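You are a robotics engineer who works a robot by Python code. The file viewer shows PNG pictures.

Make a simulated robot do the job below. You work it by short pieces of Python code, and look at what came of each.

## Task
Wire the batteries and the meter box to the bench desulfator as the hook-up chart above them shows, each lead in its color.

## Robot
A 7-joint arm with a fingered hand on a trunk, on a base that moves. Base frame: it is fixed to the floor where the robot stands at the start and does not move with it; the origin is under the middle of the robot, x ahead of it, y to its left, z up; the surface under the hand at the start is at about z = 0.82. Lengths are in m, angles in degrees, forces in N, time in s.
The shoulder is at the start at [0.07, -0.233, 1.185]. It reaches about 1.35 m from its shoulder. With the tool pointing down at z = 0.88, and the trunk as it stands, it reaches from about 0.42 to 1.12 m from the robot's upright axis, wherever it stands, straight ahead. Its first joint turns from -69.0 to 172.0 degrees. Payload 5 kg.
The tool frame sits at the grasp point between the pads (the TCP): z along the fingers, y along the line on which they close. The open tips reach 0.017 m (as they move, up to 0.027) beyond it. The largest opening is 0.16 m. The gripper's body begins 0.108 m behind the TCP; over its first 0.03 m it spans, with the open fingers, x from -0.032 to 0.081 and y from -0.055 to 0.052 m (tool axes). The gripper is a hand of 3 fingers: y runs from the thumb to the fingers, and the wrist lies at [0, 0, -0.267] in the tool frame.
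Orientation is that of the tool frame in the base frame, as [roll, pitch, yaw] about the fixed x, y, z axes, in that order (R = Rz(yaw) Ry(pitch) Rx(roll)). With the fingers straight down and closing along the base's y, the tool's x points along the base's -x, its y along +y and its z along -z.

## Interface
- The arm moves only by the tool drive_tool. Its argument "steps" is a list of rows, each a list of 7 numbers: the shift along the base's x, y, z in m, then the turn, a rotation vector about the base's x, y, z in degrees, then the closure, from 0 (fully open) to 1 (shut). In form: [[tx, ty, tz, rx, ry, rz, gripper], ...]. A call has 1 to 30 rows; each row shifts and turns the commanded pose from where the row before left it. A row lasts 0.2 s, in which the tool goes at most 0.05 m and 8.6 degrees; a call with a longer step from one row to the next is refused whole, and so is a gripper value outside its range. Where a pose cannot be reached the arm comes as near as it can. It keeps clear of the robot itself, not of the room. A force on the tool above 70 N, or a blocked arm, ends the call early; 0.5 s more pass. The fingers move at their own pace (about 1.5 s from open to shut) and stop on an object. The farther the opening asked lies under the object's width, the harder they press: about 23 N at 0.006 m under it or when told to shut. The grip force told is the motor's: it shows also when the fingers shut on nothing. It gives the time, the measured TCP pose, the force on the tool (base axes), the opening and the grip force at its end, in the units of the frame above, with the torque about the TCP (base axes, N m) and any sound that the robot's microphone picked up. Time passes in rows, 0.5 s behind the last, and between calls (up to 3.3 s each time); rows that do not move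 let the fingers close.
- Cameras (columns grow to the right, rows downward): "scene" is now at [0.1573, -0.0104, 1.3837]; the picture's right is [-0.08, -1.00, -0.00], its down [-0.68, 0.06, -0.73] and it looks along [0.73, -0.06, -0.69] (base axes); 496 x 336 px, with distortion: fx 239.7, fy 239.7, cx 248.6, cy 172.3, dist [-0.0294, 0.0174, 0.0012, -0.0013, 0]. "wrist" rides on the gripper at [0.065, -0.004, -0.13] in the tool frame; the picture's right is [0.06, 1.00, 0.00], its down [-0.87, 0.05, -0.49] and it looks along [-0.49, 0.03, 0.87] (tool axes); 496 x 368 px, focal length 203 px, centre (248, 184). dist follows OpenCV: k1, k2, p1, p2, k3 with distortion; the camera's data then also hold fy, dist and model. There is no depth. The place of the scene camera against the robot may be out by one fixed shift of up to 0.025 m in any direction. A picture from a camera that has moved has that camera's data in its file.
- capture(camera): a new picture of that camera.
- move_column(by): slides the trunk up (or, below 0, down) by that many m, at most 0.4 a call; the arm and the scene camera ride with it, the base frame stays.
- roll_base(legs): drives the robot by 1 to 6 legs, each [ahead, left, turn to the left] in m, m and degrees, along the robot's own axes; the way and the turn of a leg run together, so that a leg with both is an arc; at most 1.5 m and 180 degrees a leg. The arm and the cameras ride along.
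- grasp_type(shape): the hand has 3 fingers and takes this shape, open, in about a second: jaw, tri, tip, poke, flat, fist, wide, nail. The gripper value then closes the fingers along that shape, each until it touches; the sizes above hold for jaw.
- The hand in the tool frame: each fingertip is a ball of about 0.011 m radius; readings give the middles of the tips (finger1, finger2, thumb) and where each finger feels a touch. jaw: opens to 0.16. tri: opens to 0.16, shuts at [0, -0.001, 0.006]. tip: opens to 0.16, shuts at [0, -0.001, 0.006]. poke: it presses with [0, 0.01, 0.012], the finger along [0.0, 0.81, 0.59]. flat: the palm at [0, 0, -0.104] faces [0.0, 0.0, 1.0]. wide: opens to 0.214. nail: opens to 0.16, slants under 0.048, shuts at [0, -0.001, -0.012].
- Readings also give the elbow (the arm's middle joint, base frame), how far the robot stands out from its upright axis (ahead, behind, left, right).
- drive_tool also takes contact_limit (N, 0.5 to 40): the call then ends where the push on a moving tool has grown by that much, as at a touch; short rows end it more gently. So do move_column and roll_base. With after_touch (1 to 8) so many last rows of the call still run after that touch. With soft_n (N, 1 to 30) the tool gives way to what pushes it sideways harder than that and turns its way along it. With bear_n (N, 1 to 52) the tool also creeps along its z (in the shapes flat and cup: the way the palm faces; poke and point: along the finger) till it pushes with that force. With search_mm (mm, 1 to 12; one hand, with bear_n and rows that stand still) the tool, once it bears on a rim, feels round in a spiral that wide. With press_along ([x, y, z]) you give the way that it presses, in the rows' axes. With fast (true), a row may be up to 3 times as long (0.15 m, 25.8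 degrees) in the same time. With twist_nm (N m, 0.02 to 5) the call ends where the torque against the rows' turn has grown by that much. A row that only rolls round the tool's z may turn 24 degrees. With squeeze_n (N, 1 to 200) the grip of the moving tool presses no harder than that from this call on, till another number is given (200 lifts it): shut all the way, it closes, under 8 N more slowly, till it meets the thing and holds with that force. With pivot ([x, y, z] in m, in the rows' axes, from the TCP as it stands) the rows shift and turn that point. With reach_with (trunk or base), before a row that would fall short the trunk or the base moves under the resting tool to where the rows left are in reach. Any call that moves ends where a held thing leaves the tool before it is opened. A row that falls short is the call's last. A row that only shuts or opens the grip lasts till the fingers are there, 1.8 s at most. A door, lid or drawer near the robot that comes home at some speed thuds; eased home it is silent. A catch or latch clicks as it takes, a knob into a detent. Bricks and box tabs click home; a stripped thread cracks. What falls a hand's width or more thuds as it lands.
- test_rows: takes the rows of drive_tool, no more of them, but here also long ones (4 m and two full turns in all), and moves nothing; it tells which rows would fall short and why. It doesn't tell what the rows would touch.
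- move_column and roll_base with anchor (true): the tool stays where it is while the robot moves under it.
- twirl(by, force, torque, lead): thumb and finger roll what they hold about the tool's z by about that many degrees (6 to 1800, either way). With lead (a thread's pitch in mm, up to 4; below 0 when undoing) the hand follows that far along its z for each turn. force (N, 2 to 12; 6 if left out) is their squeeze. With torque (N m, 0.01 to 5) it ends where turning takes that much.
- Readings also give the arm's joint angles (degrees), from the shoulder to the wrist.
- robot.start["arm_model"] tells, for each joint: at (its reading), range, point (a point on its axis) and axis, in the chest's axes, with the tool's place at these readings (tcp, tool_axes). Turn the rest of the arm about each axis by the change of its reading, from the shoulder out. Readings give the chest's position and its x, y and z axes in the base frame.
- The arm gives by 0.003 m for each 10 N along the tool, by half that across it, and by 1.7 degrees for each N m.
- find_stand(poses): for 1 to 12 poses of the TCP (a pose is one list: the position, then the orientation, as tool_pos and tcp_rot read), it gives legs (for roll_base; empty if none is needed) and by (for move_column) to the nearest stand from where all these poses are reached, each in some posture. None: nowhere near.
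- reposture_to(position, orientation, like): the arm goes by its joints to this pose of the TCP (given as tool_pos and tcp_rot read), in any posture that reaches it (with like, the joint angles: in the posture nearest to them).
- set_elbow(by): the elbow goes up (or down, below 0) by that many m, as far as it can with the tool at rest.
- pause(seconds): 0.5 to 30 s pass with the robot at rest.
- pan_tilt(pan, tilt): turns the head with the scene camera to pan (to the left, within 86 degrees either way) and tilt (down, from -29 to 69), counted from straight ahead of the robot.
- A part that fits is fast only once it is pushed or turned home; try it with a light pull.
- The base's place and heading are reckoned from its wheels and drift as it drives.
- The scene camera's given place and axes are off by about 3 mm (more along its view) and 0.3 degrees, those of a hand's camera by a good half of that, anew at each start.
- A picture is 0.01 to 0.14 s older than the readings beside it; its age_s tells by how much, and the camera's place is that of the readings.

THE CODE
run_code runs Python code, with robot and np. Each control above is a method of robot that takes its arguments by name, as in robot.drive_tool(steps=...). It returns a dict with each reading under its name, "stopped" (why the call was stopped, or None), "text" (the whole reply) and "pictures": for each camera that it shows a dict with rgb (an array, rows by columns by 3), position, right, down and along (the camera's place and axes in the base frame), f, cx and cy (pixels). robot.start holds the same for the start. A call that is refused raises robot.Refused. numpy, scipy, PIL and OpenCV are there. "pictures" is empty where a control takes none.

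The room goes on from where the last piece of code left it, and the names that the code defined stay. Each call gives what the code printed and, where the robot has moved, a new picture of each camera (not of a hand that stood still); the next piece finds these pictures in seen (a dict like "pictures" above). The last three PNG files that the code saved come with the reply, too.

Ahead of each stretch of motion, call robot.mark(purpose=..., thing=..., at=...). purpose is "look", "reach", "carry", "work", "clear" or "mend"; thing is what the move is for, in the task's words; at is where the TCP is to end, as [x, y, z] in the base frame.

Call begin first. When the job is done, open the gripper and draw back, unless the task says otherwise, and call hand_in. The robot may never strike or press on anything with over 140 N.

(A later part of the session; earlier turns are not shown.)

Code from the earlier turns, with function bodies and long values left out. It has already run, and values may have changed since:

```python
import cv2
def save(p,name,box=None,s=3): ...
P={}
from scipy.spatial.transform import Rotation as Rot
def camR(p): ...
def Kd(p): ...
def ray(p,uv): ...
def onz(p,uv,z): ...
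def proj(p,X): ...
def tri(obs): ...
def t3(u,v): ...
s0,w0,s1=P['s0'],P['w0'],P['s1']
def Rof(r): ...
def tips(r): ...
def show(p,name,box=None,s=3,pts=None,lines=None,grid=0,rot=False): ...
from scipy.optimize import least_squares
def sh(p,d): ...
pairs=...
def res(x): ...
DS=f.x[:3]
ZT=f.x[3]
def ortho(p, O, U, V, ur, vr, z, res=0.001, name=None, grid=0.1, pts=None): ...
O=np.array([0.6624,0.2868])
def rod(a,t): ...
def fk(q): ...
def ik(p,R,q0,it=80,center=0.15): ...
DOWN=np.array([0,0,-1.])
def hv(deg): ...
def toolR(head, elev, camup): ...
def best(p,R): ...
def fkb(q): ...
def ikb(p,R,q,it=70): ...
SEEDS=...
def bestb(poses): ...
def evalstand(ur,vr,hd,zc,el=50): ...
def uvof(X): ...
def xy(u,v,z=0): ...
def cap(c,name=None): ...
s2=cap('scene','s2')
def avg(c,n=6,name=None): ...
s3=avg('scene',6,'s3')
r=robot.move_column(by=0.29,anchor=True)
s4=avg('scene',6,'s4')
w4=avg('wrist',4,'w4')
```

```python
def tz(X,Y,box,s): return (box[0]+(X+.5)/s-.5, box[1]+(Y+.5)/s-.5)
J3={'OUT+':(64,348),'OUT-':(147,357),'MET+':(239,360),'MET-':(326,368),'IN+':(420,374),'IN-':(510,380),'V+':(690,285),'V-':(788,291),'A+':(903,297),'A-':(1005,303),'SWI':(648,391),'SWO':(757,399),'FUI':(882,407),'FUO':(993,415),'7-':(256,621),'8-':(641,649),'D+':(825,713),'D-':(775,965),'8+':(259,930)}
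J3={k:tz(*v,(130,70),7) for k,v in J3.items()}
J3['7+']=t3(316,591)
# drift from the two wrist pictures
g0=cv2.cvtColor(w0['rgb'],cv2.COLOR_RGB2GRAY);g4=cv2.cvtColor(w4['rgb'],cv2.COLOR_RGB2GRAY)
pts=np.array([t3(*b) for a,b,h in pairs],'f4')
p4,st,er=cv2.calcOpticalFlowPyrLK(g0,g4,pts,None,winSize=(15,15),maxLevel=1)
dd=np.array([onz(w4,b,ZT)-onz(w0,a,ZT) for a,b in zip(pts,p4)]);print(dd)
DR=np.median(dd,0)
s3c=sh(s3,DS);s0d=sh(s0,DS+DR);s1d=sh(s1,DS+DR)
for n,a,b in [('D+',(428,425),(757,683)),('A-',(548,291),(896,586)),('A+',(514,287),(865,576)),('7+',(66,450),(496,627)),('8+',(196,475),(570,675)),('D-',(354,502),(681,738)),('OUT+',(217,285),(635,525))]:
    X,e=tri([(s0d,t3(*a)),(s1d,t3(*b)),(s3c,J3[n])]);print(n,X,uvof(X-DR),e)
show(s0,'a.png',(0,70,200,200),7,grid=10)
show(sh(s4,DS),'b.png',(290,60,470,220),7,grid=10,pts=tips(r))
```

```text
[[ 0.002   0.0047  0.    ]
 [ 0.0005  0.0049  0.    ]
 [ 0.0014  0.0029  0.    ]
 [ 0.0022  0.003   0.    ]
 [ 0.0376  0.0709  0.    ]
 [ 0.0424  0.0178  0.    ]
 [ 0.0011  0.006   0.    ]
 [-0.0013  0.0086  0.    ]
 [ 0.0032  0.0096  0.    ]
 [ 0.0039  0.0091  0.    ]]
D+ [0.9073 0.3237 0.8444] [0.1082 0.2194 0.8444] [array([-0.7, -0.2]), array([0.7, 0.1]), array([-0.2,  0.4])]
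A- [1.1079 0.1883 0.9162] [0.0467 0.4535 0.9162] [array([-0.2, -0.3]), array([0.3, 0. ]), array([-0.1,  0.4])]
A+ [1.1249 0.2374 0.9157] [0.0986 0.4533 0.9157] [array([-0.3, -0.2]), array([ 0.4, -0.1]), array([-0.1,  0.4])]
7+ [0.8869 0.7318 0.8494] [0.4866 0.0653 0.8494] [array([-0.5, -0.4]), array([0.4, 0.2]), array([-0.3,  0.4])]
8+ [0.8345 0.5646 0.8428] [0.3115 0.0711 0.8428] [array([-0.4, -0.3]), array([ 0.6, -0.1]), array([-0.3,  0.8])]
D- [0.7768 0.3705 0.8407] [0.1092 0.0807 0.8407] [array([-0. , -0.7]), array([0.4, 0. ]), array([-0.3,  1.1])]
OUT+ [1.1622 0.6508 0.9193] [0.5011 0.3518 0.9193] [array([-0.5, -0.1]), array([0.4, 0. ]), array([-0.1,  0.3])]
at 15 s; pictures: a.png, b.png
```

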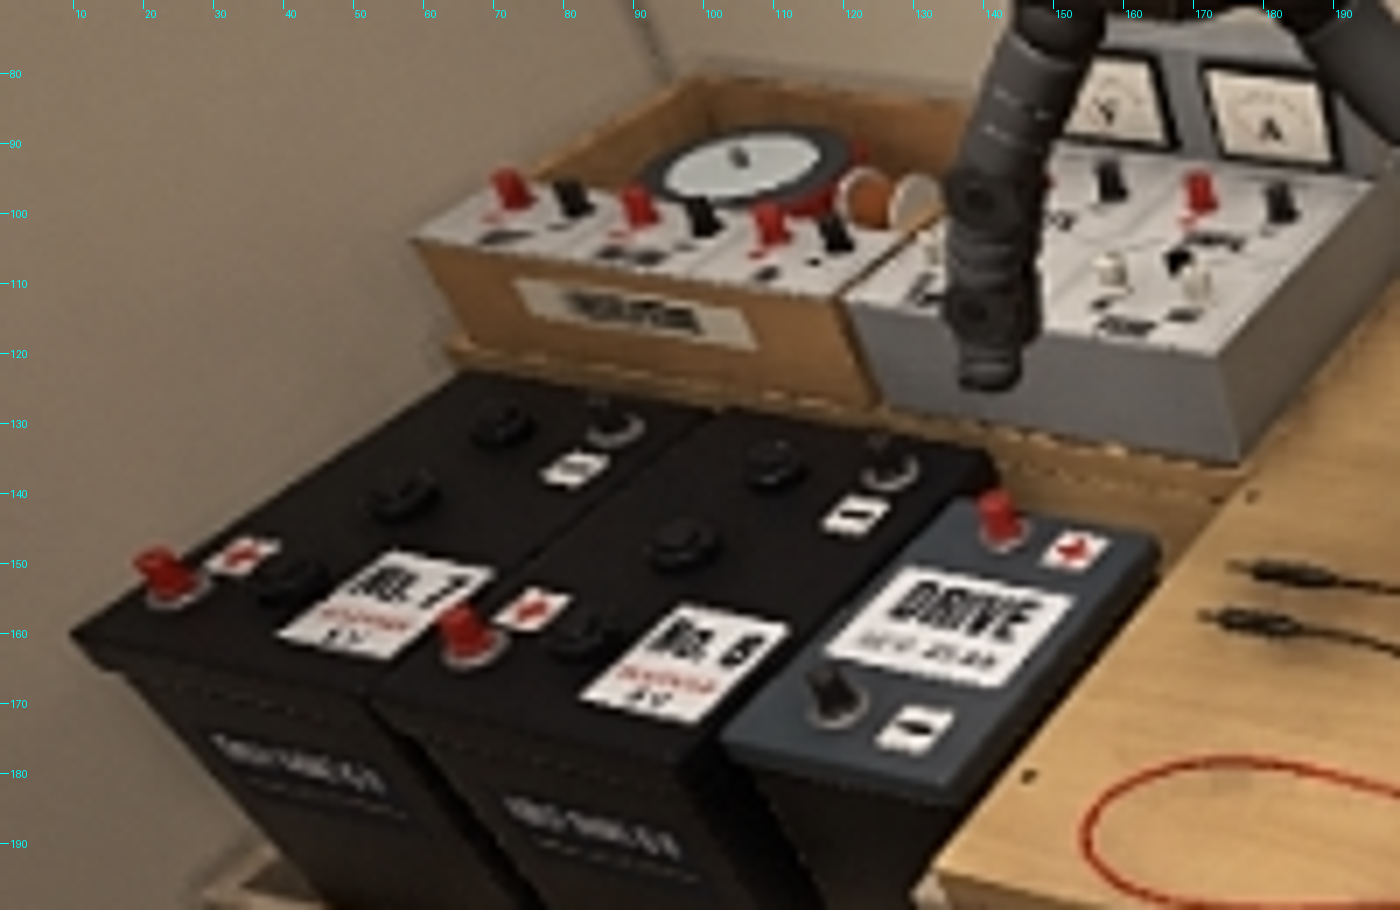

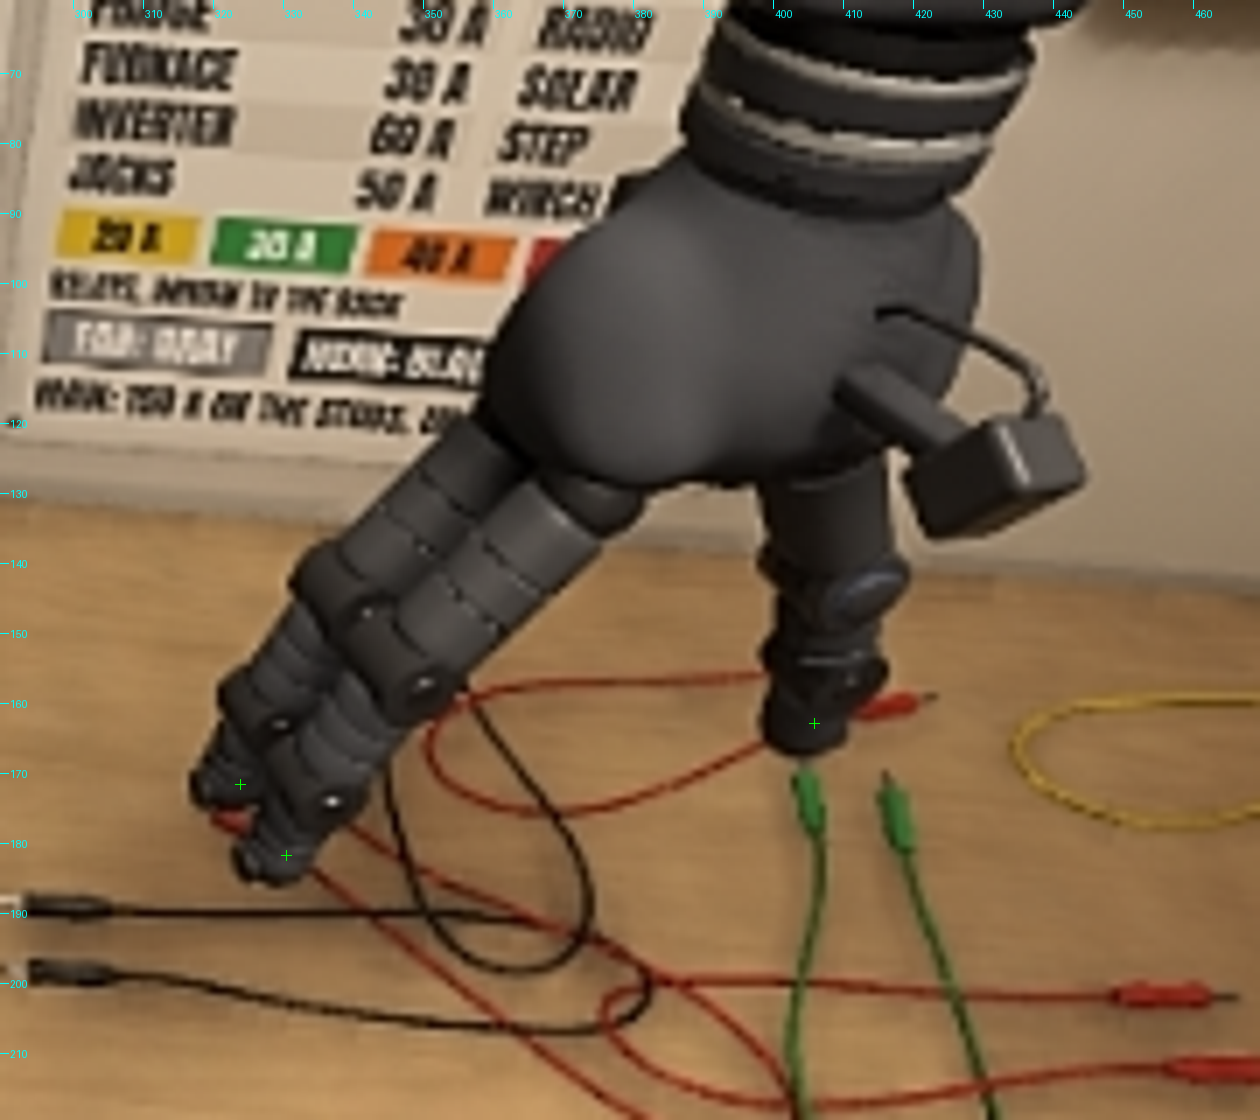

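```python
O=O+DR[:2]
JK={k:onz(s3c,v,0.843 if k[0] in '78D' else 0.917) for k,v in J3.items()}
for k,v in JK.items():print(k,v,uvof(v))
from scipy.spatial.transform import Slerp
from scipy.interpolate import PchipInterpolator
S={'r':r,'g':0.0}
def cur(): r=S['r']; return np.array(r['tool_pos'],float),Rof(r)
def brief(r):
    S['r']=r
    print('pos',r['tool_pos'],'rot',r['tcp_rot'],'F',r['ft_force'],'M',r['moment'],'open',r['opening'],'gf',r['gripper_force'],'q',r['joint angles'],'STOP:' ,r['stopped'])
    known=('clock','tool_pos','tcp_rot','ft_force','moment','opening','gripper_force','shape','joint angles','elbow','trunk travel','robot x','stands out','chest','head pan')
    for l in r['text'].split('\n'):
        if not l.startswith(known): print('   ',l)
    return r
def mkrows(wps,step=0.04,ang=7.5,g=None,start=None,ease=True):
    # wps: list of (pos,R[,grip]); smooth path through them
    p0,R0=cur() if start is None else start
    g0=S['g']
    ps=[p0];Rs=[R0];gs=[g0]
    for w in wps:
        ps.append(np.array(w[0],float));Rs.append(Rs[-1] if w[1] is None else w[1]);gs.append(w[2] if len(w)>2 else (gs[-1] if g is None else g))
    ps=np.array(ps);RR=Rot.from_matrix(np.array(Rs))
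    d=[max(np.linalg.norm(ps[i+1]-ps[i])/step,np.degrees((RR[i+1]*RR[i].inv()).magnitude())/ang,1e-3) for i in range(len(ps)-1)]
    t=np.r_[0,np.cumsum(d)]
    fp=PchipInterpolator(t,ps) if len(t)>2 else (lambda x:np.array([np.interp(x,t,ps[:,k]) for k in range(3)]).T)
    sl=Slerp(t,RR)
    tt=np.linspace(0,t[-1],400);pp=fp(tt);rr=sl(tt)
    c=np.r_[0,np.cumsum(np.maximum(np.linalg.norm(np.diff(pp,axis=0),axis=1)/step,np.degrees((rr[1:]*rr[:-1].inv()).magnitude())/ang))]
    n=max(1,int(np.ceil(c[-1]+(1.0 if ease and c[-1]>2 else 0))))
    w=np.ones(n)
    if ease and n>2:w[0]=w[-1]=0.5
    ts=np.interp(np.r_[0,np.cumsum(w)]/w.sum()*c[-1],c,tt);ts[-1]=t[-1];ts[0]=0
    pp=fp(ts);rr=sl(ts);gg=np.interp(ts,t,gs)
    return [[*map(float,pp[i+1]-pp[i]),*map(float,np.degrees((rr[i+1]*rr[i].inv()).as_rotvec())),float(gg[i+1])] for i in range(n)]
def drive(rows,**kw):
    for i in range(0,len(rows),30):
        r=robot.drive_tool(steps=rows[i:i+30],**kw);S['g']=rows[i:i+30][-1][6];brief(r)
        if r['stopped'] or 'out of reach' in r['text']:break
    return r
def test(rows):
    if len(rows)>30:
        k=int(np.ceil(len(rows)/30));o=[]
        for i in range(0,len(rows),k):
            c=np.array(rows[i:i+k]);R=Rot.identity()
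            for x in c:R=Rot.from_rotvec(np.radians(x[3:6]))*R
            o.append([*map(float,c[:,:3].sum(0)),*map(float,np.degrees(R.as_rotvec())),float(c[-1,6])])
        rows=o
    print(len(rows),robot.test_rows(steps=rows)['text'])
a1,b1=onz(w4,t3(228,116),ZT+.005),onz(w4,t3(110,45),ZT+.005)
print(a1,b1,np.degrees(np.arctan2(*(a1-b1)[1::-1])))
show(w4,'a.png',(0,0,100,80),10,grid=10,pts=[a1,b1])
R=toolR(61,50,False); pg=0.45*a1+0.55*b1; ph=pg-0.10*R[:,2]+[0,0,0.01]
rows=mkrows([(ph,R,0.87)]);test(rows)
```

```text
OUT+ [1.168  0.6518 0.917 ] [0.5041 0.357  0.917 ]
OUT- [1.1503 0.6108 0.917 ] [0.4594 0.3539 0.917 ]
MET+ [1.1375 0.5663 0.917 ] [0.4133 0.3565 0.917 ]
MET- [1.1209 0.5246 0.917 ] [0.3684 0.3545 0.917 ]
IN+ [1.1055 0.4803 0.917 ] [0.3215 0.3547 0.917 ]
IN- [1.0909 0.4383 0.917 ] [0.277  0.3548 0.917 ]
V+ [1.1606 0.3413 0.917 ] [0.2085 0.4526 0.917 ]
V- [1.1438 0.2931 0.917 ] [0.1575 0.4527 0.917 ]
A+ [1.1256 0.2369 0.917 ] [0.0984 0.454  0.917 ]
A- [1.109  0.1877 0.917 ] [0.0465 0.4546 0.917 ]
SWI [1.0673 0.375  0.917 ] [0.2095 0.3534 0.917 ]
SWO [1.0496 0.3258 0.917 ] [0.1573 0.353  0.917 ]
FUI [1.0307 0.27   0.917 ] [0.0983 0.3536 0.917 ]
FUO [1.0135 0.2212 0.917 ] [0.0465 0.3535 0.917 ]
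7- [1.0276 0.5717 0.843 ] [0.382 0.251 0.843]
8- [0.9695 0.3969 0.843 ] [0.1978 0.2539 0.843 ]
D+ [0.9102 0.3227 0.843 ] [0.1082 0.2224 0.843 ]
D- [0.7784 0.3694 0.843 ] [0.1087 0.0826 0.843 ]
8+ [0.8372 0.5638 0.843 ] [0.3116 0.0739 0.843 ]
7+ [0.8947 0.7352 0.843 ] [0.4924 0.0715 0.843 ]
[ 0.5952 -0.1454  0.8305] [ 0.5707 -0.1912  0.8305] 61.8747271775666
11 would fall short: row 1, 2, 3, 4, 5, 6, 7, 8, 9, 10, 11 (row 1: joint 3, 4 at its end (1 is at the shoulder); short by 0.01 m and 2.0 degrees; another posture of the arm reaches the last pose; with reach_with the robot looks for a place from which the rows are in reach)
fingertips at the last pose, as now bent (base frame): [[0.467, -0.188, 0.905], [0.478, -0.168, 0.924], [0.632, -0.267, 0.915]]
at 15 s; pictures: scene, wrist, a.png
```

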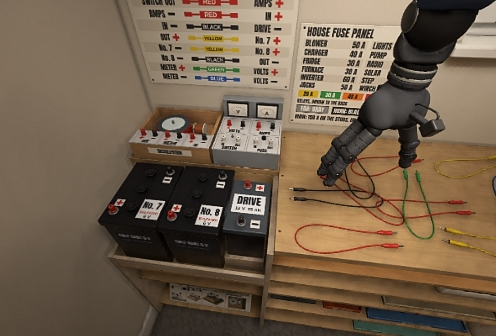

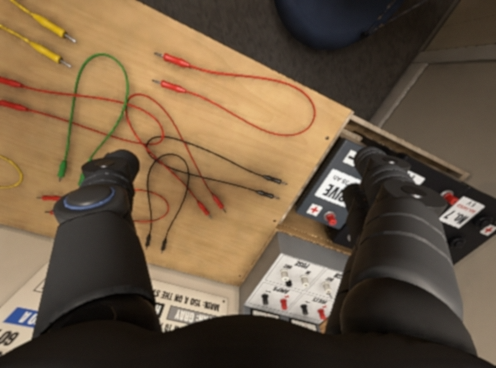

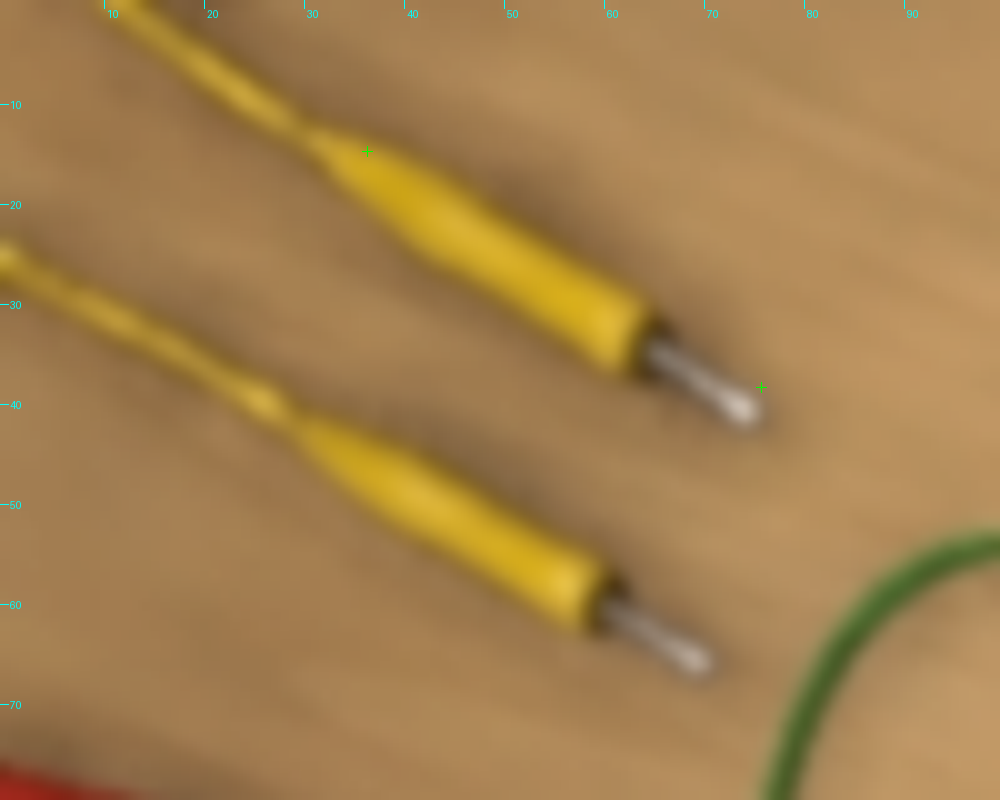

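```python
a1,b1=onz(w4,(75,41),ZT+.005),onz(w4,(31,13.5),ZT+.005)
print(a1,b1,np.linalg.norm(a1-b1),np.degrees(np.arctan2(*(a1-b1)[1::-1])))
R=toolR(62,50,False); pg=0.5*a1+0.5*b1; ph=pg-0.09*R[:,2]+[0,0,0.01]
p0,R0=cur()
def mixR(Ra,Rb,f): return Slerp([0,1],Rot.from_matrix([Ra,Rb]))(f).as_matrix()
for via,f in [((0.70,-0.03,1.04),0.25),((0.72,-0.05,1.03),0.3),((0.68,-0.08,1.03),0.3)]:
    rows=mkrows([(via,mixR(R0,R,f),0.5),(ph,R,0.87)]);test(rows)
```

```text
[ 0.5986 -0.1476  0.8305] [ 0.5699 -0.1982  0.8305] 0.05816079031651509 60.426320921635586
13 would fall short: row 3, 4, 5, 6, 7, 8, 9, 10, 11, 12, 13 (row 3: joint 3, 5 at its end (1 is at the shoulder); short by 0.008 m and 1.0 degrees; another posture of the arm reaches the last pose; with reach_with the robot looks for a place from which the rows are in reach)
fingertips at the last pose, as now bent (base frame): [[0.473, -0.186, 0.897], [0.484, -0.166, 0.917], [0.638, -0.263, 0.908]]
13 would fall short: row 4, 5, 6, 7, 8, 9, 10, 11, 12, 13 (row 4: joint 3, 5 at its end (1 is at the shoulder); short by 0.037 m and 5.0 degrees; another posture of the arm reaches the last pose; with reach_with the robot looks for a place from which the rows are in reach)
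fingertips at the last pose, as now bent (base frame): [[0.473, -0.187, 0.897], [0.483, -0.167, 0.917], [0.638, -0.263, 0.908]]
13 would fall short: row 3, 4, 5, 6, 7, 8, 9, 10, 11, 12, 13 (row 3: joint 3, 4, 5 at its end (1 is at the shoulder); short by 0.02 m and 2.0 degrees; another posture of the arm reaches the last pose; with reach_with the robot looks for a place from which the rows are in reach)
fingertips at the last pose, as now bent (base frame): [[0.473, -0.187, 0.897], [0.484, -0.166, 0.917], [0.638, -0.263, 0.908]]
at 15 s; pictures: scene, wrist
```

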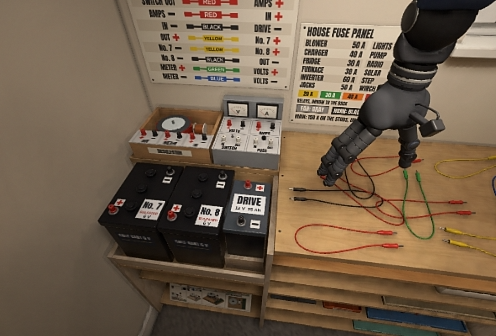

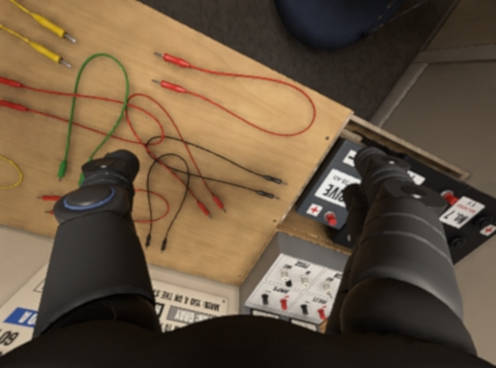

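```python
def chest(r=None,dz=0):
    r=r or S['r']; return np.array(r['chest position'])+[0,0,dz],np.array(r['chest axes']).T
def tochest(p,R,dz=0):
    c,C=chest(None,dz); return C.T@(np.array(p)-c),C.T@R
def posture(p,R,dz=0,n=3):
    pc,Rc=tochest(p,R,dz);s=len(SEEDS)
    q,e,m,pts=ikb(np.tile(pc,(s,1)),np.tile(Rc,(s,1,1)),SEEDS.copy(),100)
    c,C=chest(None,dz)
    for i in np.argsort(-(m-1000*e))[:n]: print('  ',np.round(q[i]),round(e[i],3),round(m[i]),'elbow',C@pts[i,3]+c)
def simpath(rows,dz=0,start=None,q=None,verbose=True):
    p,R=cur() if start is None else start; q=np.array(S['r']['joint angles'],float) if q is None else q
    worst=(0,99)
    for x in rows:
        p=p+x[:3];R=Rot.from_rotvec(np.radians(x[3:6])).as_matrix()@R
        pc,Rc=tochest(p,R,dz);q,e,m,pts=ikb(pc[None],Rc[None],q[None],16);q=q[0]
        worst=(max(worst[0],e[0]),min(worst[1],m[0]))
        if verbose:print('  ',np.round(q),round(e[0],3),round(m[0]))
    return q,worst
print(fk(S['r']['joint angles'])[0],tochest(*cur())[0])
for dz in(0,0.27): print(dz);posture(ph,R,dz)
simpath(mkrows([((0.72,-0.05,1.03),mixR(R0,R,.3)),(ph,R)]))
st=(p0+[0,0,0.27],R0)
simpath(mkrows([(ph,R)],start=st),0.27,st)
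```

```text
[ 0.4452 -0.3394 -0.1539] [ 0.4508 -0.3417 -0.1581]
0
   [ 50. 124. -80. 115. -37.  44. -56.] 0.0 23 elbow [ 0.088  -0.2628  1.4141]
   [ 49. 124. -80. 115. -37.  44. -56.] 0.0 23 elbow [ 0.0893 -0.2625  1.4163]
   [ 49. 124. -80. 115. -36.  44. -56.] 0.0 23 elbow [ 0.0897 -0.2624  1.4171]
0.27
   [  42.  104. -101.  103.  -12.   35.  -59.] 0.0 41 elbow [ 0.2273 -0.3296  1.5656]
   [ 39. 104. -99. 103. -11.  35. -58.] 0.0 41 elbow [ 0.2321 -0.3298  1.5685]
   [ 37. 104. -98. 103.  -9.  35. -58.] 0.0 41 elbow [ 0.237  -0.33    1.5715]
   [ 149.   65. -128.  142.  -82.   27.   69.] 0.0 2
   [ 152.   70. -132.  140.  -84.   24.   59.] 0.006 0
   [ 157.   76. -137.  137.  -84.   21.   48.] 0.03 0
   [ 156.   83. -134.  135.  -84.   18.   37.] 0.091 0
   [ 140.   90. -115.  132.  -84.   16.   25.] 0.141 0
   [118.  96. -95. 130. -84.  15.  12.] 0.104 0
   [100. 101. -81. 128. -84.  16.  -1.] 0.021 0
   [ 87. 107. -75. 126. -77.  20. -13.] 0.0 7
   [ 77. 113. -74. 123. -68.  24. -25.] 0.0 16
   [ 71. 117. -75. 121. -60.  30. -36.] 0.0 23
   [ 66. 120. -78. 119. -54.  35. -46.] 0.0 25
   [ 63. 122. -82. 116. -50.  40. -55.] 0.0 25
   [ 60. 123. -83. 115. -47.  43. -59.] 0.0 24
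   [ 148.   66. -127.  144.  -82.   25.   71.] 0.003 0
   [ 146.   73. -127.  144.  -84.   21.   64.] 0.026 0
   [ 146.   80. -128.  144.  -84.   16.   55.] 0.046 0
   [ 138.   88. -121.  144.  -84.   12.   46.] 0.071 0
   [ 122.   95. -108.  144.  -84.    8.   35.] 0.053 0
   [ 108.  101. -100.  144.  -83.    4.   23.] 0.005 0
   [ 96. 106. -95. 142. -74.   2.  10.] 0.0 2
   [ 87. 110. -94. 139. -65.   2.  -2.] 0.0 5
   [ 81. 113. -96. 135. -57.   3. -13.] 0.0 9
   [ 77. 114. -98. 131. -50.   6. -24.] 0.0 13
   [  73.  114. -101.  127.  -43.   10.  -33.] 0.0 17
   [  70.  114. -104.  122.  -38.   14.  -41.] 0.0 22
   [  66.  112. -106.  117.  -32.   20.  -48.] 0.0 27
   [  63.  110. -109.  111.  -27.   25.  -55.] 0.0 33
   [  59.  107. -111.  105.  -22.   31.  -60.] 0.0 36
   [  56.  105. -111.  102.  -19.   34.  -62.] 0.0 36
at 15 s; pictures: none, as the robot has not moved
```

```python
def yawtilt(yaw,tilt,head):
    # from the vertical pose with camera toward the robot: yaw, then lean the fingers toward 'head'
    return rod(np.cross(DOWN,hv(head)),np.radians(tilt))@rod([0,0,1],np.radians(yaw))@toolR(0,90,False)
for via,Rv in [((0.80,0.05,1.0),yawtilt(10,25,0)),((0.78,0.05,1.0),yawtilt(10,30,30)),((0.76,0.05,1.0),yawtilt(15,25,60)),((0.76,0.0,0.98),yawtilt(20,30,30))]:
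    rows=mkrows([(via,Rv,0.5),(ph,R,0.87)]);print(simpath(rows,verbose=False));test(rows)
```

```text
(array([ 64.6532, 122.4658, -84.536 , 114.535 , -51.2651,  41.6664, -60.372 ]), (np.float64(5.190107833159978e-16), np.float64(1.5138628062746022)))
16 every row is in reach
fingertips at the last pose, as now bent (base frame): [[0.473, -0.187, 0.897], [0.483, -0.166, 0.916], [0.638, -0.263, 0.907]]
(array([ 63.8982, 122.525 , -84.3079, 114.5771, -50.5937,  41.8093, -60.1775]), (np.float64(7.202335136575793e-16), np.float64(1.4586871493249305)))
15 every row is in reach
fingertips at the last pose, as now bent (base frame): [[0.473, -0.187, 0.897], [0.484, -0.166, 0.917], [0.638, -0.263, 0.908]]
(array([ 62.7554, 122.618 , -83.9657, 114.6402, -49.5708,  42.0228, -59.8789]), (np.float64(5.870504572758768e-16), np.float64(2.0473276575547175)))
15 every row is in reach
fingertips at the last pose, as now bent (base frame): [[0.473, -0.187, 0.897], [0.484, -0.166, 0.916], [0.638, -0.263, 0.907]]
(array([ 64.5975, 122.4701, -84.5192, 114.5381, -51.2157,  41.6769, -60.3578]), (np.float64(8.263819196121904e-16), np.float64(1.3025639592630682)))
14 every row is in reach
fingertips at the last pose, as now bent (base frame): [[0.473, -0.187, 0.897], [0.483, -0.166, 0.916], [0.638, -0.263, 0.907]]
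at 15 s; pictures: scene, wrist
```

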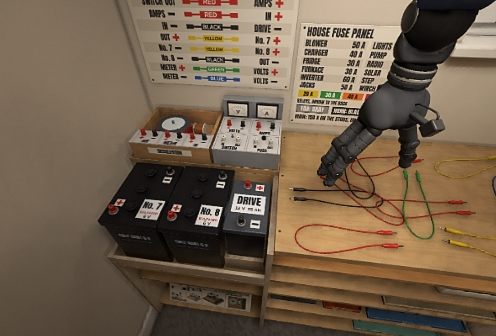

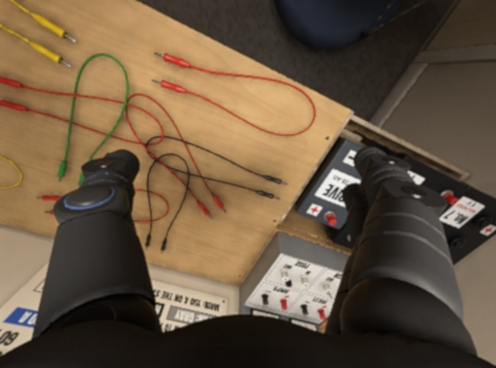

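```python
robot.mark(purpose="reach", thing="yellow lead, first plug", at=list(map(float,ph)))
brief(robot.grasp_type(shape='tip'))
rows=mkrows([((0.76,0.0,0.98),yawtilt(20,30,30),0.5),(ph,R,0.86)])
drive(rows)
brief(robot.move_column(by=0.26,anchor=True))
w5=avg('wrist',8,'w5')
show(w5,'a.png',s=3,pts=[a1,b1,*tips(S['r'])],grid=20)
```

```text
pos [0.6849, 0.1155, 1.0672] rot [179.9, -0.2, -179.8] F [0.9, 0.2, 0.0] M [-0.03, 0.04, -0.02] open 0.16 gf 0.0 q [148.9, 62.5, -126.4, 143.9, -81.0, 28.6, 75.3] STOP: None
    fingertips: [[0.0154, 0.0898, 0.0065], [-0.0144, 0.0897, 0.0068], [-0.0005, -0.0922, 0.0052]]
pos [0.554, -0.2226, 0.9135] rot [179.9, 40.1, -118.5] F [-0.2, -1.1, -0.5] M [0.0, -0.01, -0.01] open 0.0217 gf 0.0 q [103.0, 122.8, -96.3, 113.4, -82.2, 32.6, -66.6] STOP: None
    fingertips: [[0.0151, 0.0224, 0.0072], [-0.0142, 0.0225, 0.0062], [-0.0001, -0.0228, 0.0051]]
    joints allow a turn about the tool's z of: [240.0, -100.0]
pos [0.5544, -0.2213, 0.9127] rot [179.8, 40.1, -118.5] F [0.1, 0.2, 0.9] M [0.02, -0.02, -0.01] open 0.0217 gf 0.1 q [109.1, 118.8, -132.4, 101.8, -58.3, 25.0, -77.2] STOP: None
    fingertips: [[0.0151, 0.0224, 0.0072], [-0.0142, 0.0225, 0.0062], [-0.0001, -0.0228, 0.0051]]
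noise 3.864374965793804
at 24 s; pictures: scene, wrist, a.png
```

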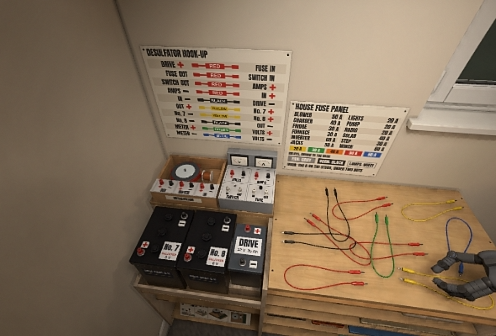

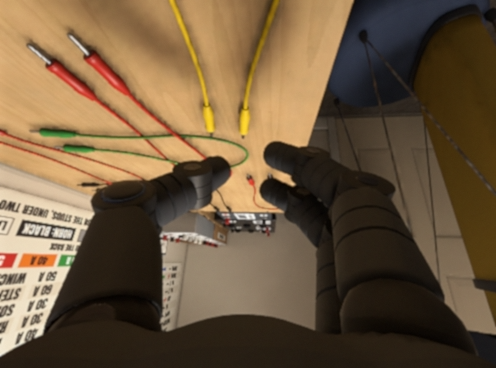

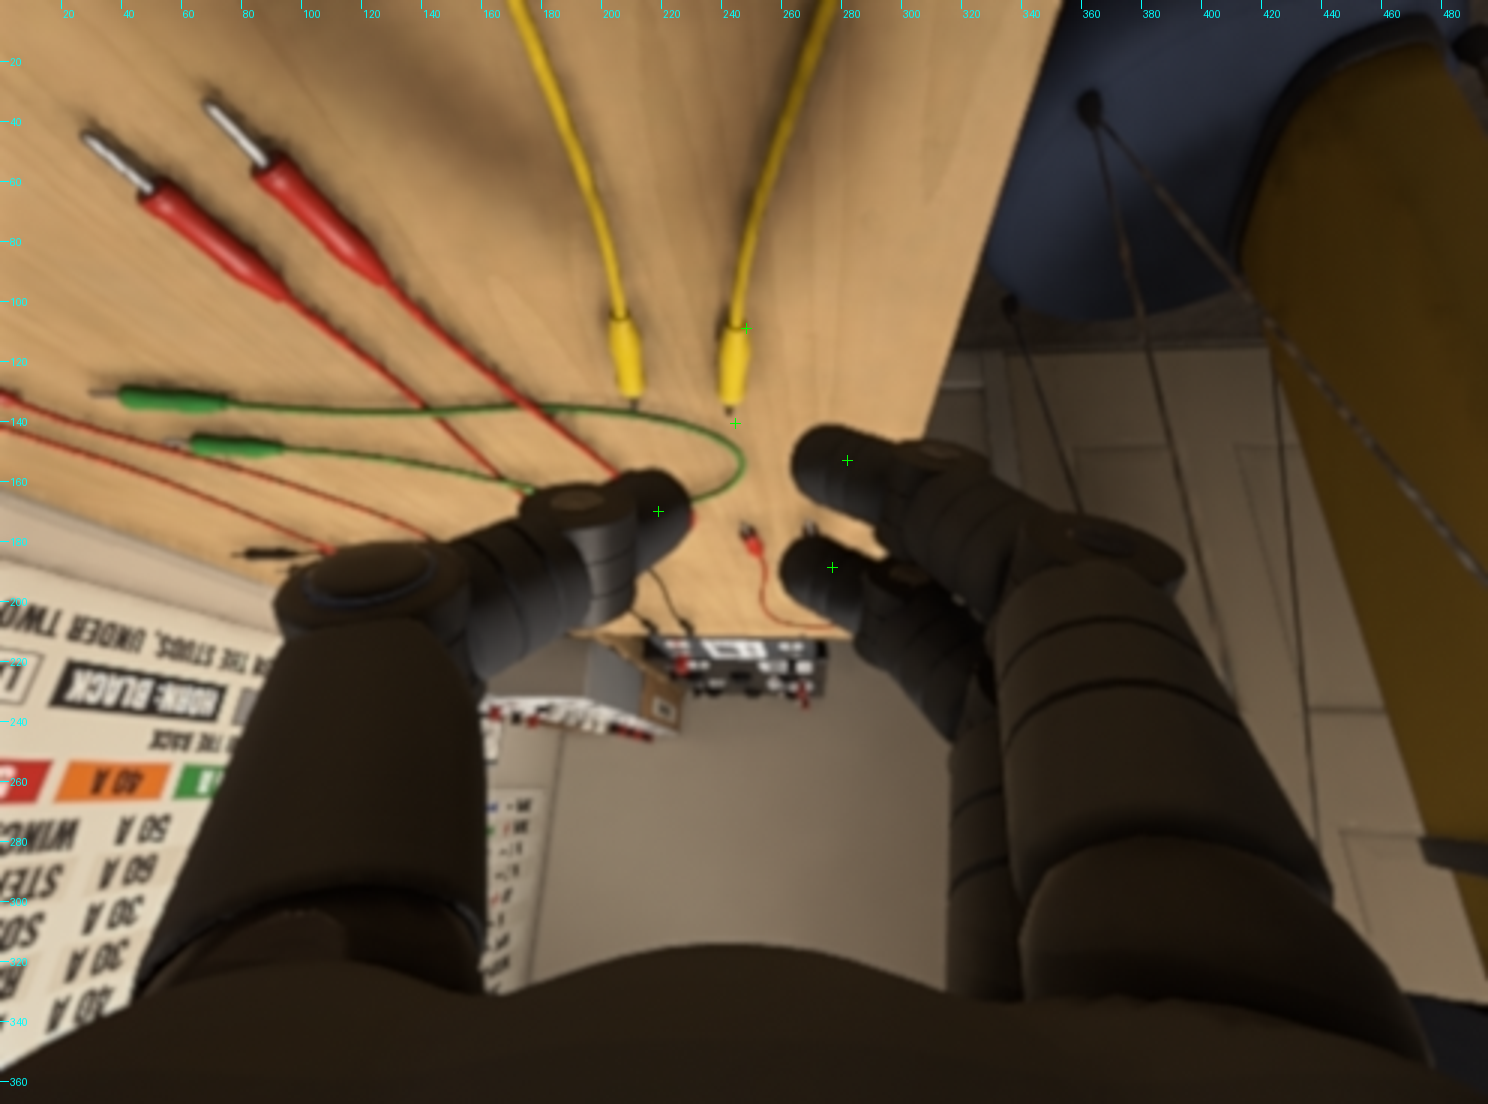

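```python
def intool(p,r=None):
    r=r or S['r'];pos=np.array(r['tool_pos']);R=Rof(r);q=dict(p)
    q['position']=R.T@(np.array(p['position'])-pos)
    for k in('right','down','along'):q[k]=R.T@np.array(p[k])
    return q
r5=S['r'];wt=intool(w5);print(wt['position'],wt['right'],wt['down'],wt['along'])
def onplane(p,uv,n,d):
    o,v=ray(p,uv);n=np.array(n,float);return o+v*(d-o@n)/(v@n)
for n,uv,x in[('thumb tip',(216.5,170),0),('thumb DIP',(192.5,166),.012),('thumb PIP',(123,190),.014),('f1 tip',(278,155),.015),('f1 DIP',(313,150),.027),('f1 PIP',(366,179),.028)]:
    print(n,onplane(wt,uv,(1,0,0),x))
s5=avg('scene',6,'s5')
show(sh(s5,DS),'a.png',(386,230,496,320),11,grid=10,pts=tips(r5))
show(w5,'b.png',(10,20,150,120),9,grid=10)
show(w5,'c.png',(160,90,340,220),8,grid=10,pts=tips(r5))
```

```text
[ 0.0663 -0.006  -0.1308] [ 0.0638  0.998  -0.0029] [-0.8678  0.0541 -0.4939] [-0.4926  0.0341  0.8696]
thumb tip [ 0.     -0.0247  0.0047]
thumb DIP [ 0.012  -0.0366 -0.0161]
thumb PIP [ 0.014  -0.0604 -0.0504]
f1 tip [0.015  0.0189 0.0036]
f1 DIP [ 0.027   0.0355 -0.0162]
f1 PIP [ 0.028   0.0482 -0.0531]
noise 0.6630142574722635
at 24 s; pictures: a.png, b.png, c.png
```

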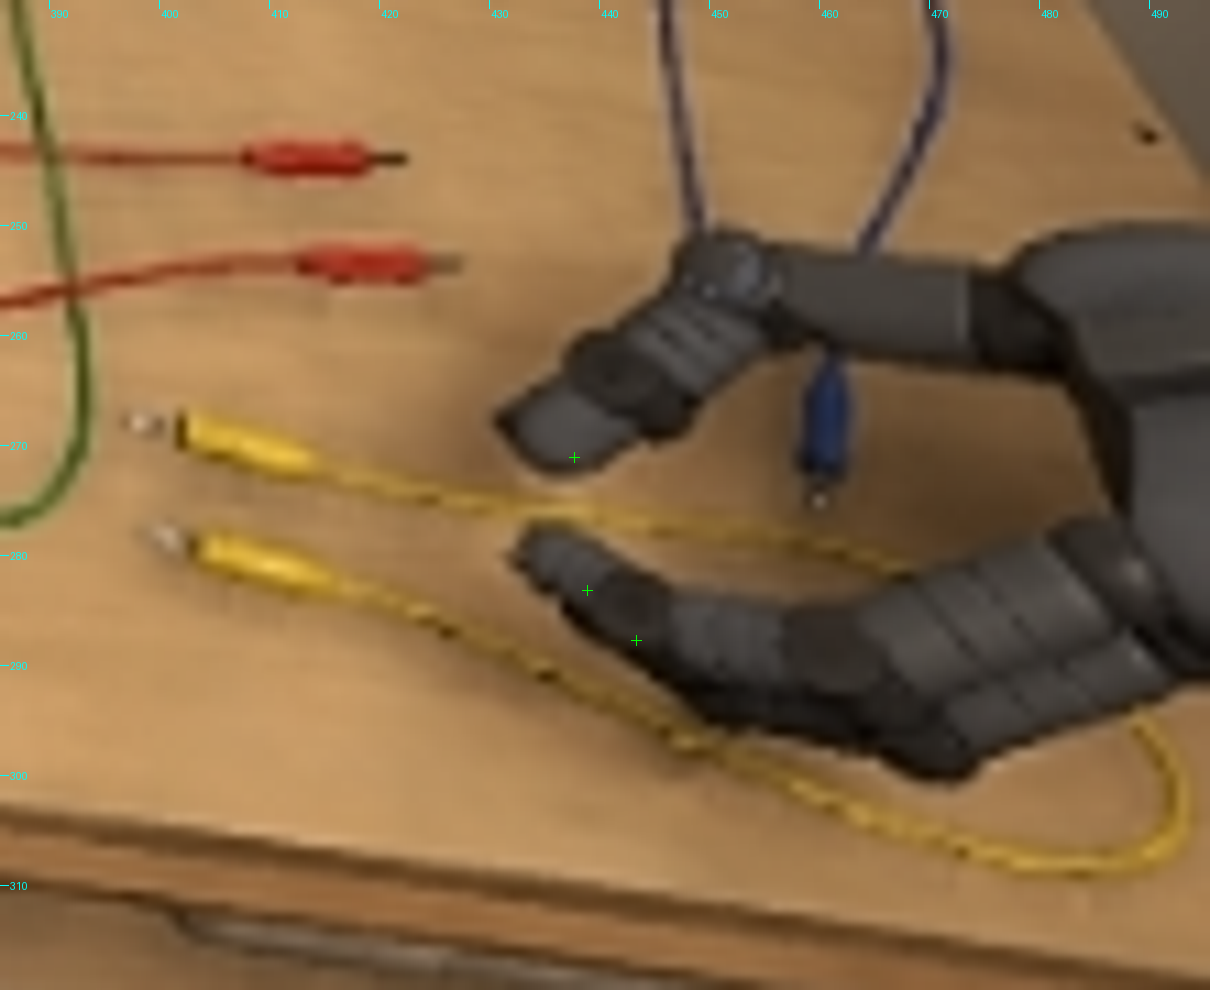

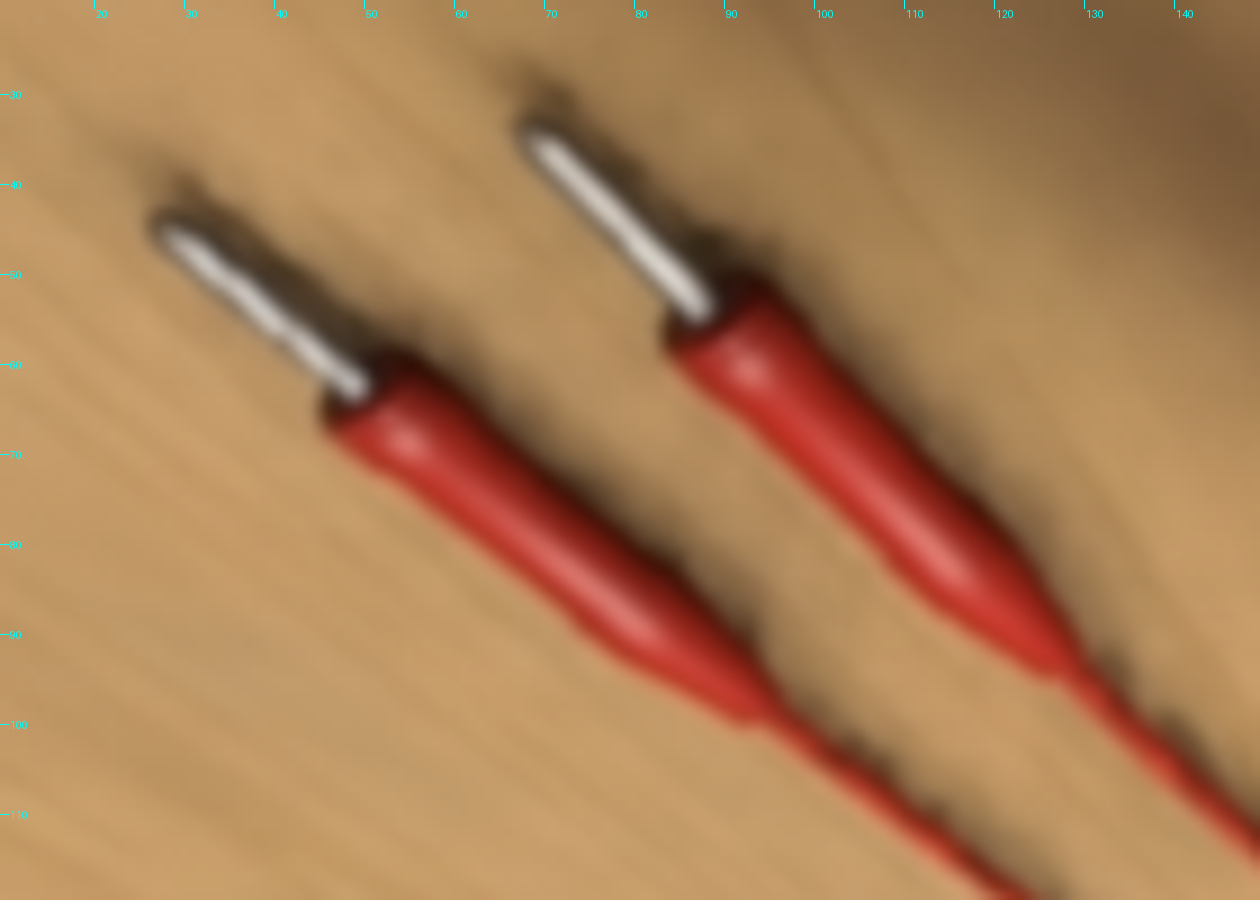

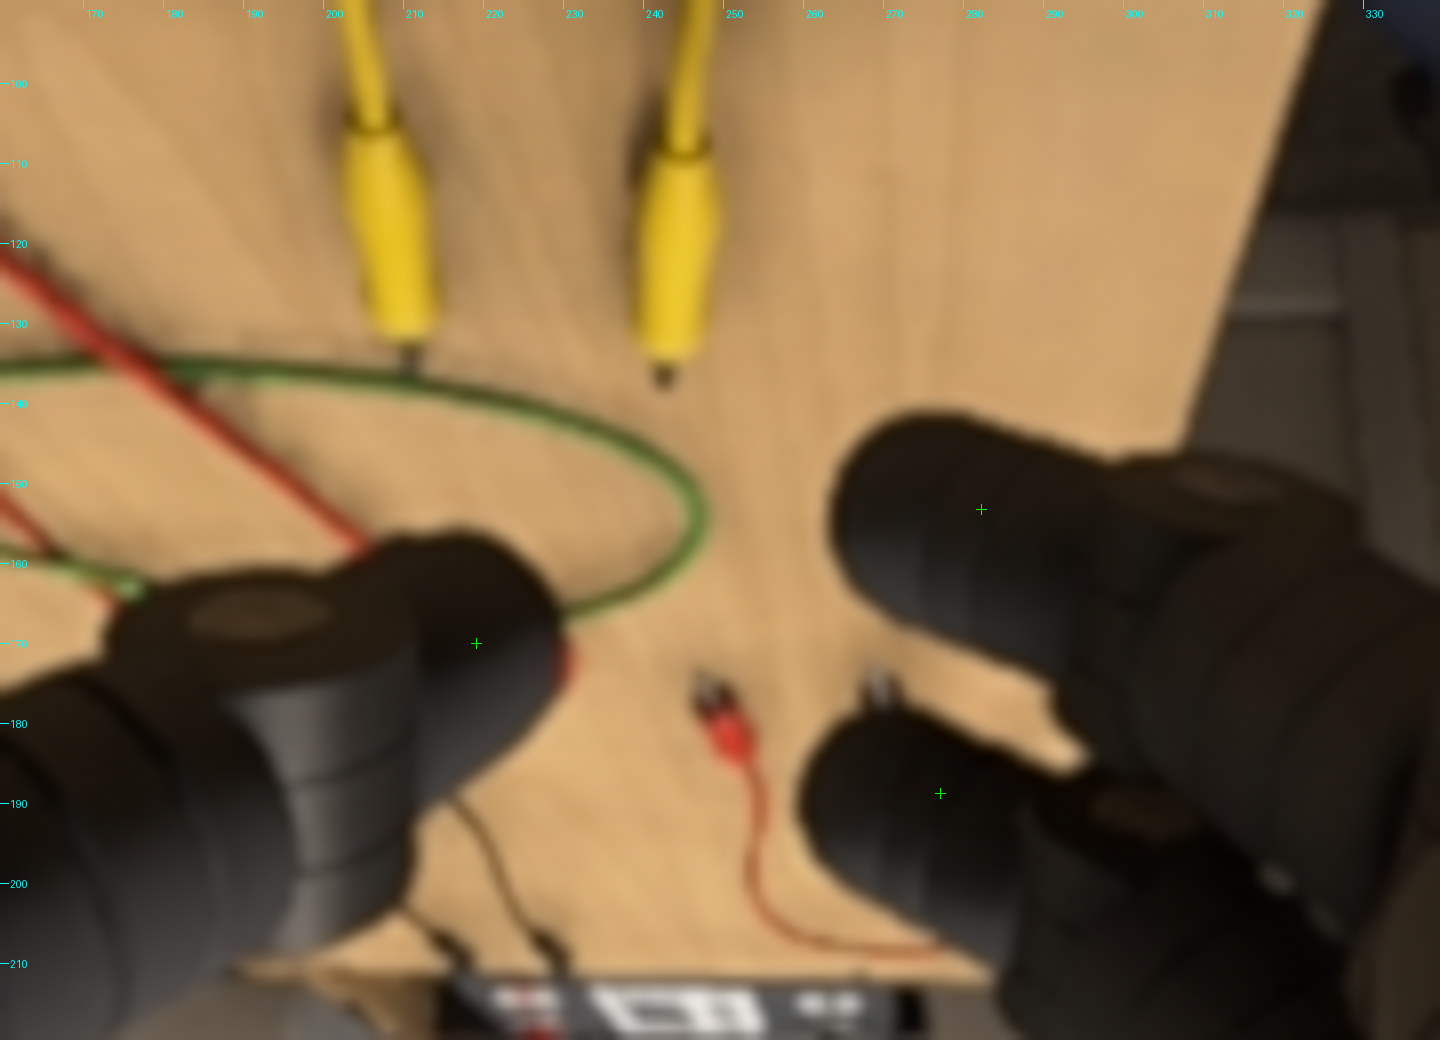

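```python
q=intool(w0,robot.start);print(q['position'],q['right'],q['down'],q['along'])
q=intool(w4,r);print(q['position'],q['right'],q['down'],q['along'])
print(robot.capture(camera='wrist').keys())
for i in range(3):
    c=robot.capture(camera='wrist');print(c['pictures']['wrist']['position'],c.get('tool_pos'),c.get('tcp_rot'))
for pts in([(26.5,43.5),(50.5,63.5),(82,87),(95,98.5),(46,67),(55,59)],[(67.5,33),(88.5,54.5),(117.5,81),(128,93.5),(84,58),(93.5,50.5)]):
    X=np.array([onz(w5,p,ZT+.005) for p in pts]);print(np.linalg.norm(X[1:4]-X[0],axis=1),np.linalg.norm(X[4]-X[5]),X[0])
print(tri([(w5,(245,109.3)),(w4,(31,13.5))]),tri([(w5,(206.3,106)),(w4,(29.5,42.3))]))
print(tri([(w5,(67.5,33)),(sh(s5,DS),(427.5,253.5))]),tri([(w5,(26.5,43.5)),(sh(s5,DS),(422.5,244))]))
show(w4,'a.png',(0,40,130,200),7,grid=10)
```

```text
[ 0.0642 -0.0045 -0.1313] [0.0618 0.9981 0.0019] [-0.8677  0.0545 -0.4941] [-0.4933  0.0289  0.8694]
[ 0.0656 -0.0036 -0.1304] [0.0596 0.9982 0.0012] [-0.8684  0.0523 -0.4931] [-0.4923  0.0284  0.8699]
dict_keys(['stopped', 'text', 'taken', 'pictures'])
[ 0.4957 -0.343   0.97  ] None None
[ 0.4957 -0.343   0.97  ] None None
[ 0.4957 -0.343   0.97  ] None None
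[0.0161 0.0402 0.0541] 0.015842633872155072 [ 0.6877 -0.3221  0.8305]
[0.0156 0.0406 0.0544] 0.01339369007833004 [ 0.6512 -0.3136  0.8305]
(array([ 0.5714, -0.199 ,  0.8305]), [array([ 1.6, -0.3]), array([-0.1,  1.3])]) (array([ 0.6055, -0.2174,  0.8296]), [array([ 1.2, -0.3]), array([-0.2,  0.8])])
(array([ 0.6607, -0.313 ,  0.8245]), [array([-3.3,  0.8]), array([-0.1,  0.6])]) (array([ 0.6985, -0.3221,  0.8248]), [array([-3.3,  0.6]), array([-0.2,  0.5])])
at 24 s; pictures: a.png
```

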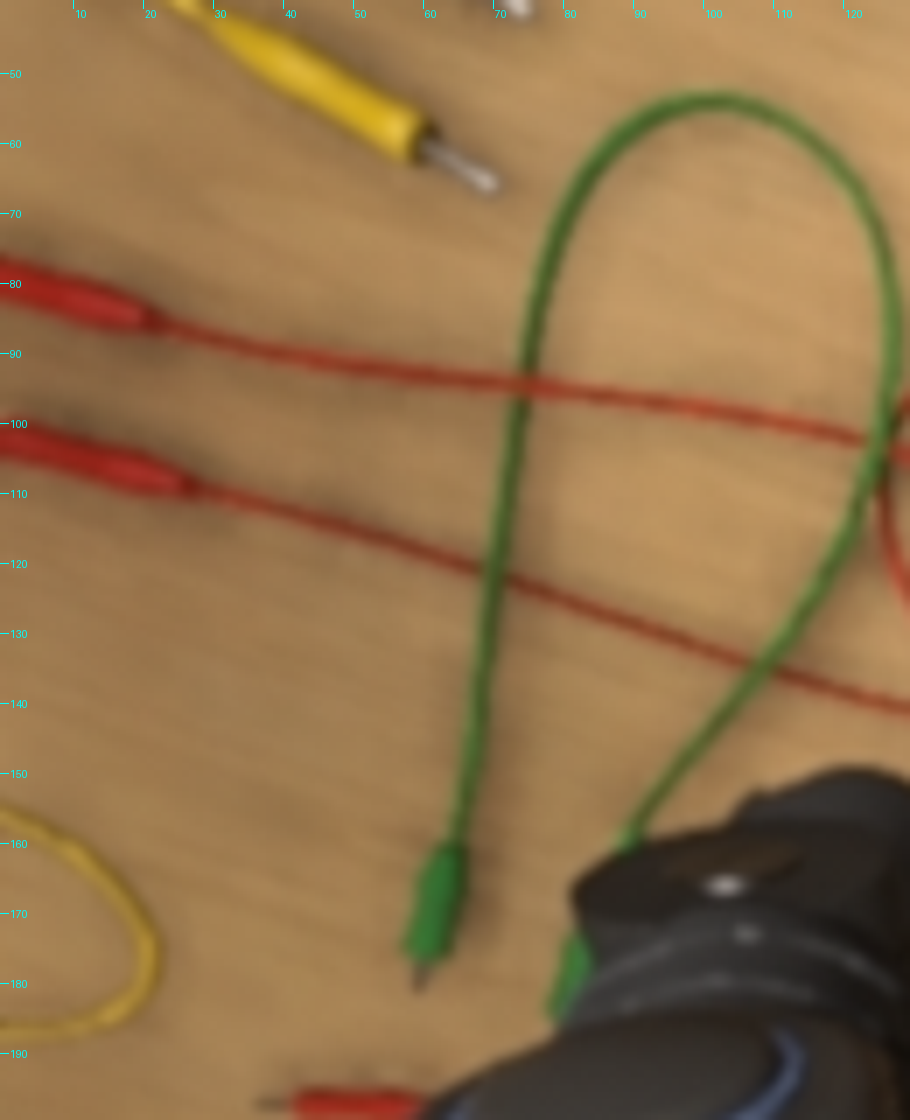

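```python
from scipy.ndimage import map_coordinates, gaussian_filter
MP=np.mean([intool(w0,robot.start)['position'],intool(w4,r)['position'],wt['position'],[0.065,-0.004,-0.13]],0)
MR=Rot.from_matrix([camR(intool(w0,robot.start)),camR(intool(w4,r)),camR(wt)]).mean().as_matrix()
print(MP,MR)
def toolcam(p,dp=np.zeros(3),dr=np.zeros(3)):
    q=dict(p);Rm=MR@Rot.from_rotvec(dr).as_matrix();q['position']=MP+dp;q['right'],q['down'],q['along']=Rm.T;return q
def ballout(p,c,rad,angs):
    o=np.array(p['position']);v=c-o;D=np.linalg.norm(v);v/=D
    e1=camR(p)[:,0]-v*(camR(p)[:,0]@v);e1/=np.linalg.norm(e1);e2=np.cross(v,e1)
    s=rad/D;a=np.radians(angs)
    return o+(v*np.sqrt(1-s*s)+s*(np.cos(a)[:,None]*e1+np.sin(a)[:,None]*e2))*D
def edgepts(p,c,rad,angs,rng=6):
    g=gaussian_filter(p['rgb'].astype(float).mean(2),0.5);uv=proj(p,ballout(p,c,rad,angs));c2=proj(p,c);o=[]
    for x in uv:
        n=(x-c2)/np.linalg.norm(x-c2);t=np.arange(-rng,rng,.1);v=map_coordinates(g,[(x[1]+t*n[1]),(x[0]+t*n[0])],order=3)
        k=np.argmax(np.gradient(v));o.append(x+t[k]*n)
    return np.array(o)
FT=np.array(r5['fingertips']);t5=toolcam(w5)
E5=[edgepts(t5,FT[0],.0105,np.arange(130,285,10)),edgepts(t5,FT[1],.0105,np.arange(130,250,10)),edgepts(t5,FT[2],.011,np.r_[np.arange(-90,-20,10),np.arange(20,50,10)])]
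FT4=np.array(r['fingertips']);t4=toolcam(w4)
E4=edgepts(t4,FT4[2],.011,np.arange(-100,30,10))
def res(x):
    q=toolcam(w5,x[:3]);o=[]
    for E,c,rad in[(E5[0],FT[0],x[3]),(E5[1],FT[1],x[3]),(E5[2],FT[2],x[4]),(E4,FT4[2],x[4])]:
        for uv in E:
            oo,v=ray(q,uv);o.append((np.linalg.norm(np.cross(c-oo,v))-rad)*1000)
    return np.r_[o,x[:3]*100]
f=least_squares(res,[0,0,0,.0105,.011],loss='soft_l1',f_scale=.3);print(f.x,np.round(f.fun,1))
show(t5,'a.png',(180,130,320,220),8,grid=10,pts=np.vstack(E5))
show(t4,'b.png',(70,130,160,200),10,grid=10,pts=E4)
```

```text
[ 0.0653 -0.0045 -0.1306] [[ 0.0617 -0.868  -0.4928]
 [ 0.9981  0.0537  0.0305]
 [ 0.     -0.4937  0.8696]]
[ 0.0029  0.0031 -0.0018  0.0097  0.0124] [-0.1 -0.  -0.2 -0.2 -0.3 -0.2 -0.2 -0.1  0.1  0.1  0.1 -0.  -0.2  0.   0.   0.2  0.5  0.3  0.4  0.1  0.2  0.1 -0.1 -0.2 -0.1 -0.2  0.8 -0.2 -0.7
 -0.4 -0.4 -0.4 -0.4 -0.3 -0.2  0.2  0.1 -0.5  0.1  0.4  0.6  0.5  0.5  0.6  0.5  0.5  0.4  0.2 -0.2 -0.4 -0.4  0.3  0.3 -0.2]
at 24 s; pictures: a.png, b.png
```

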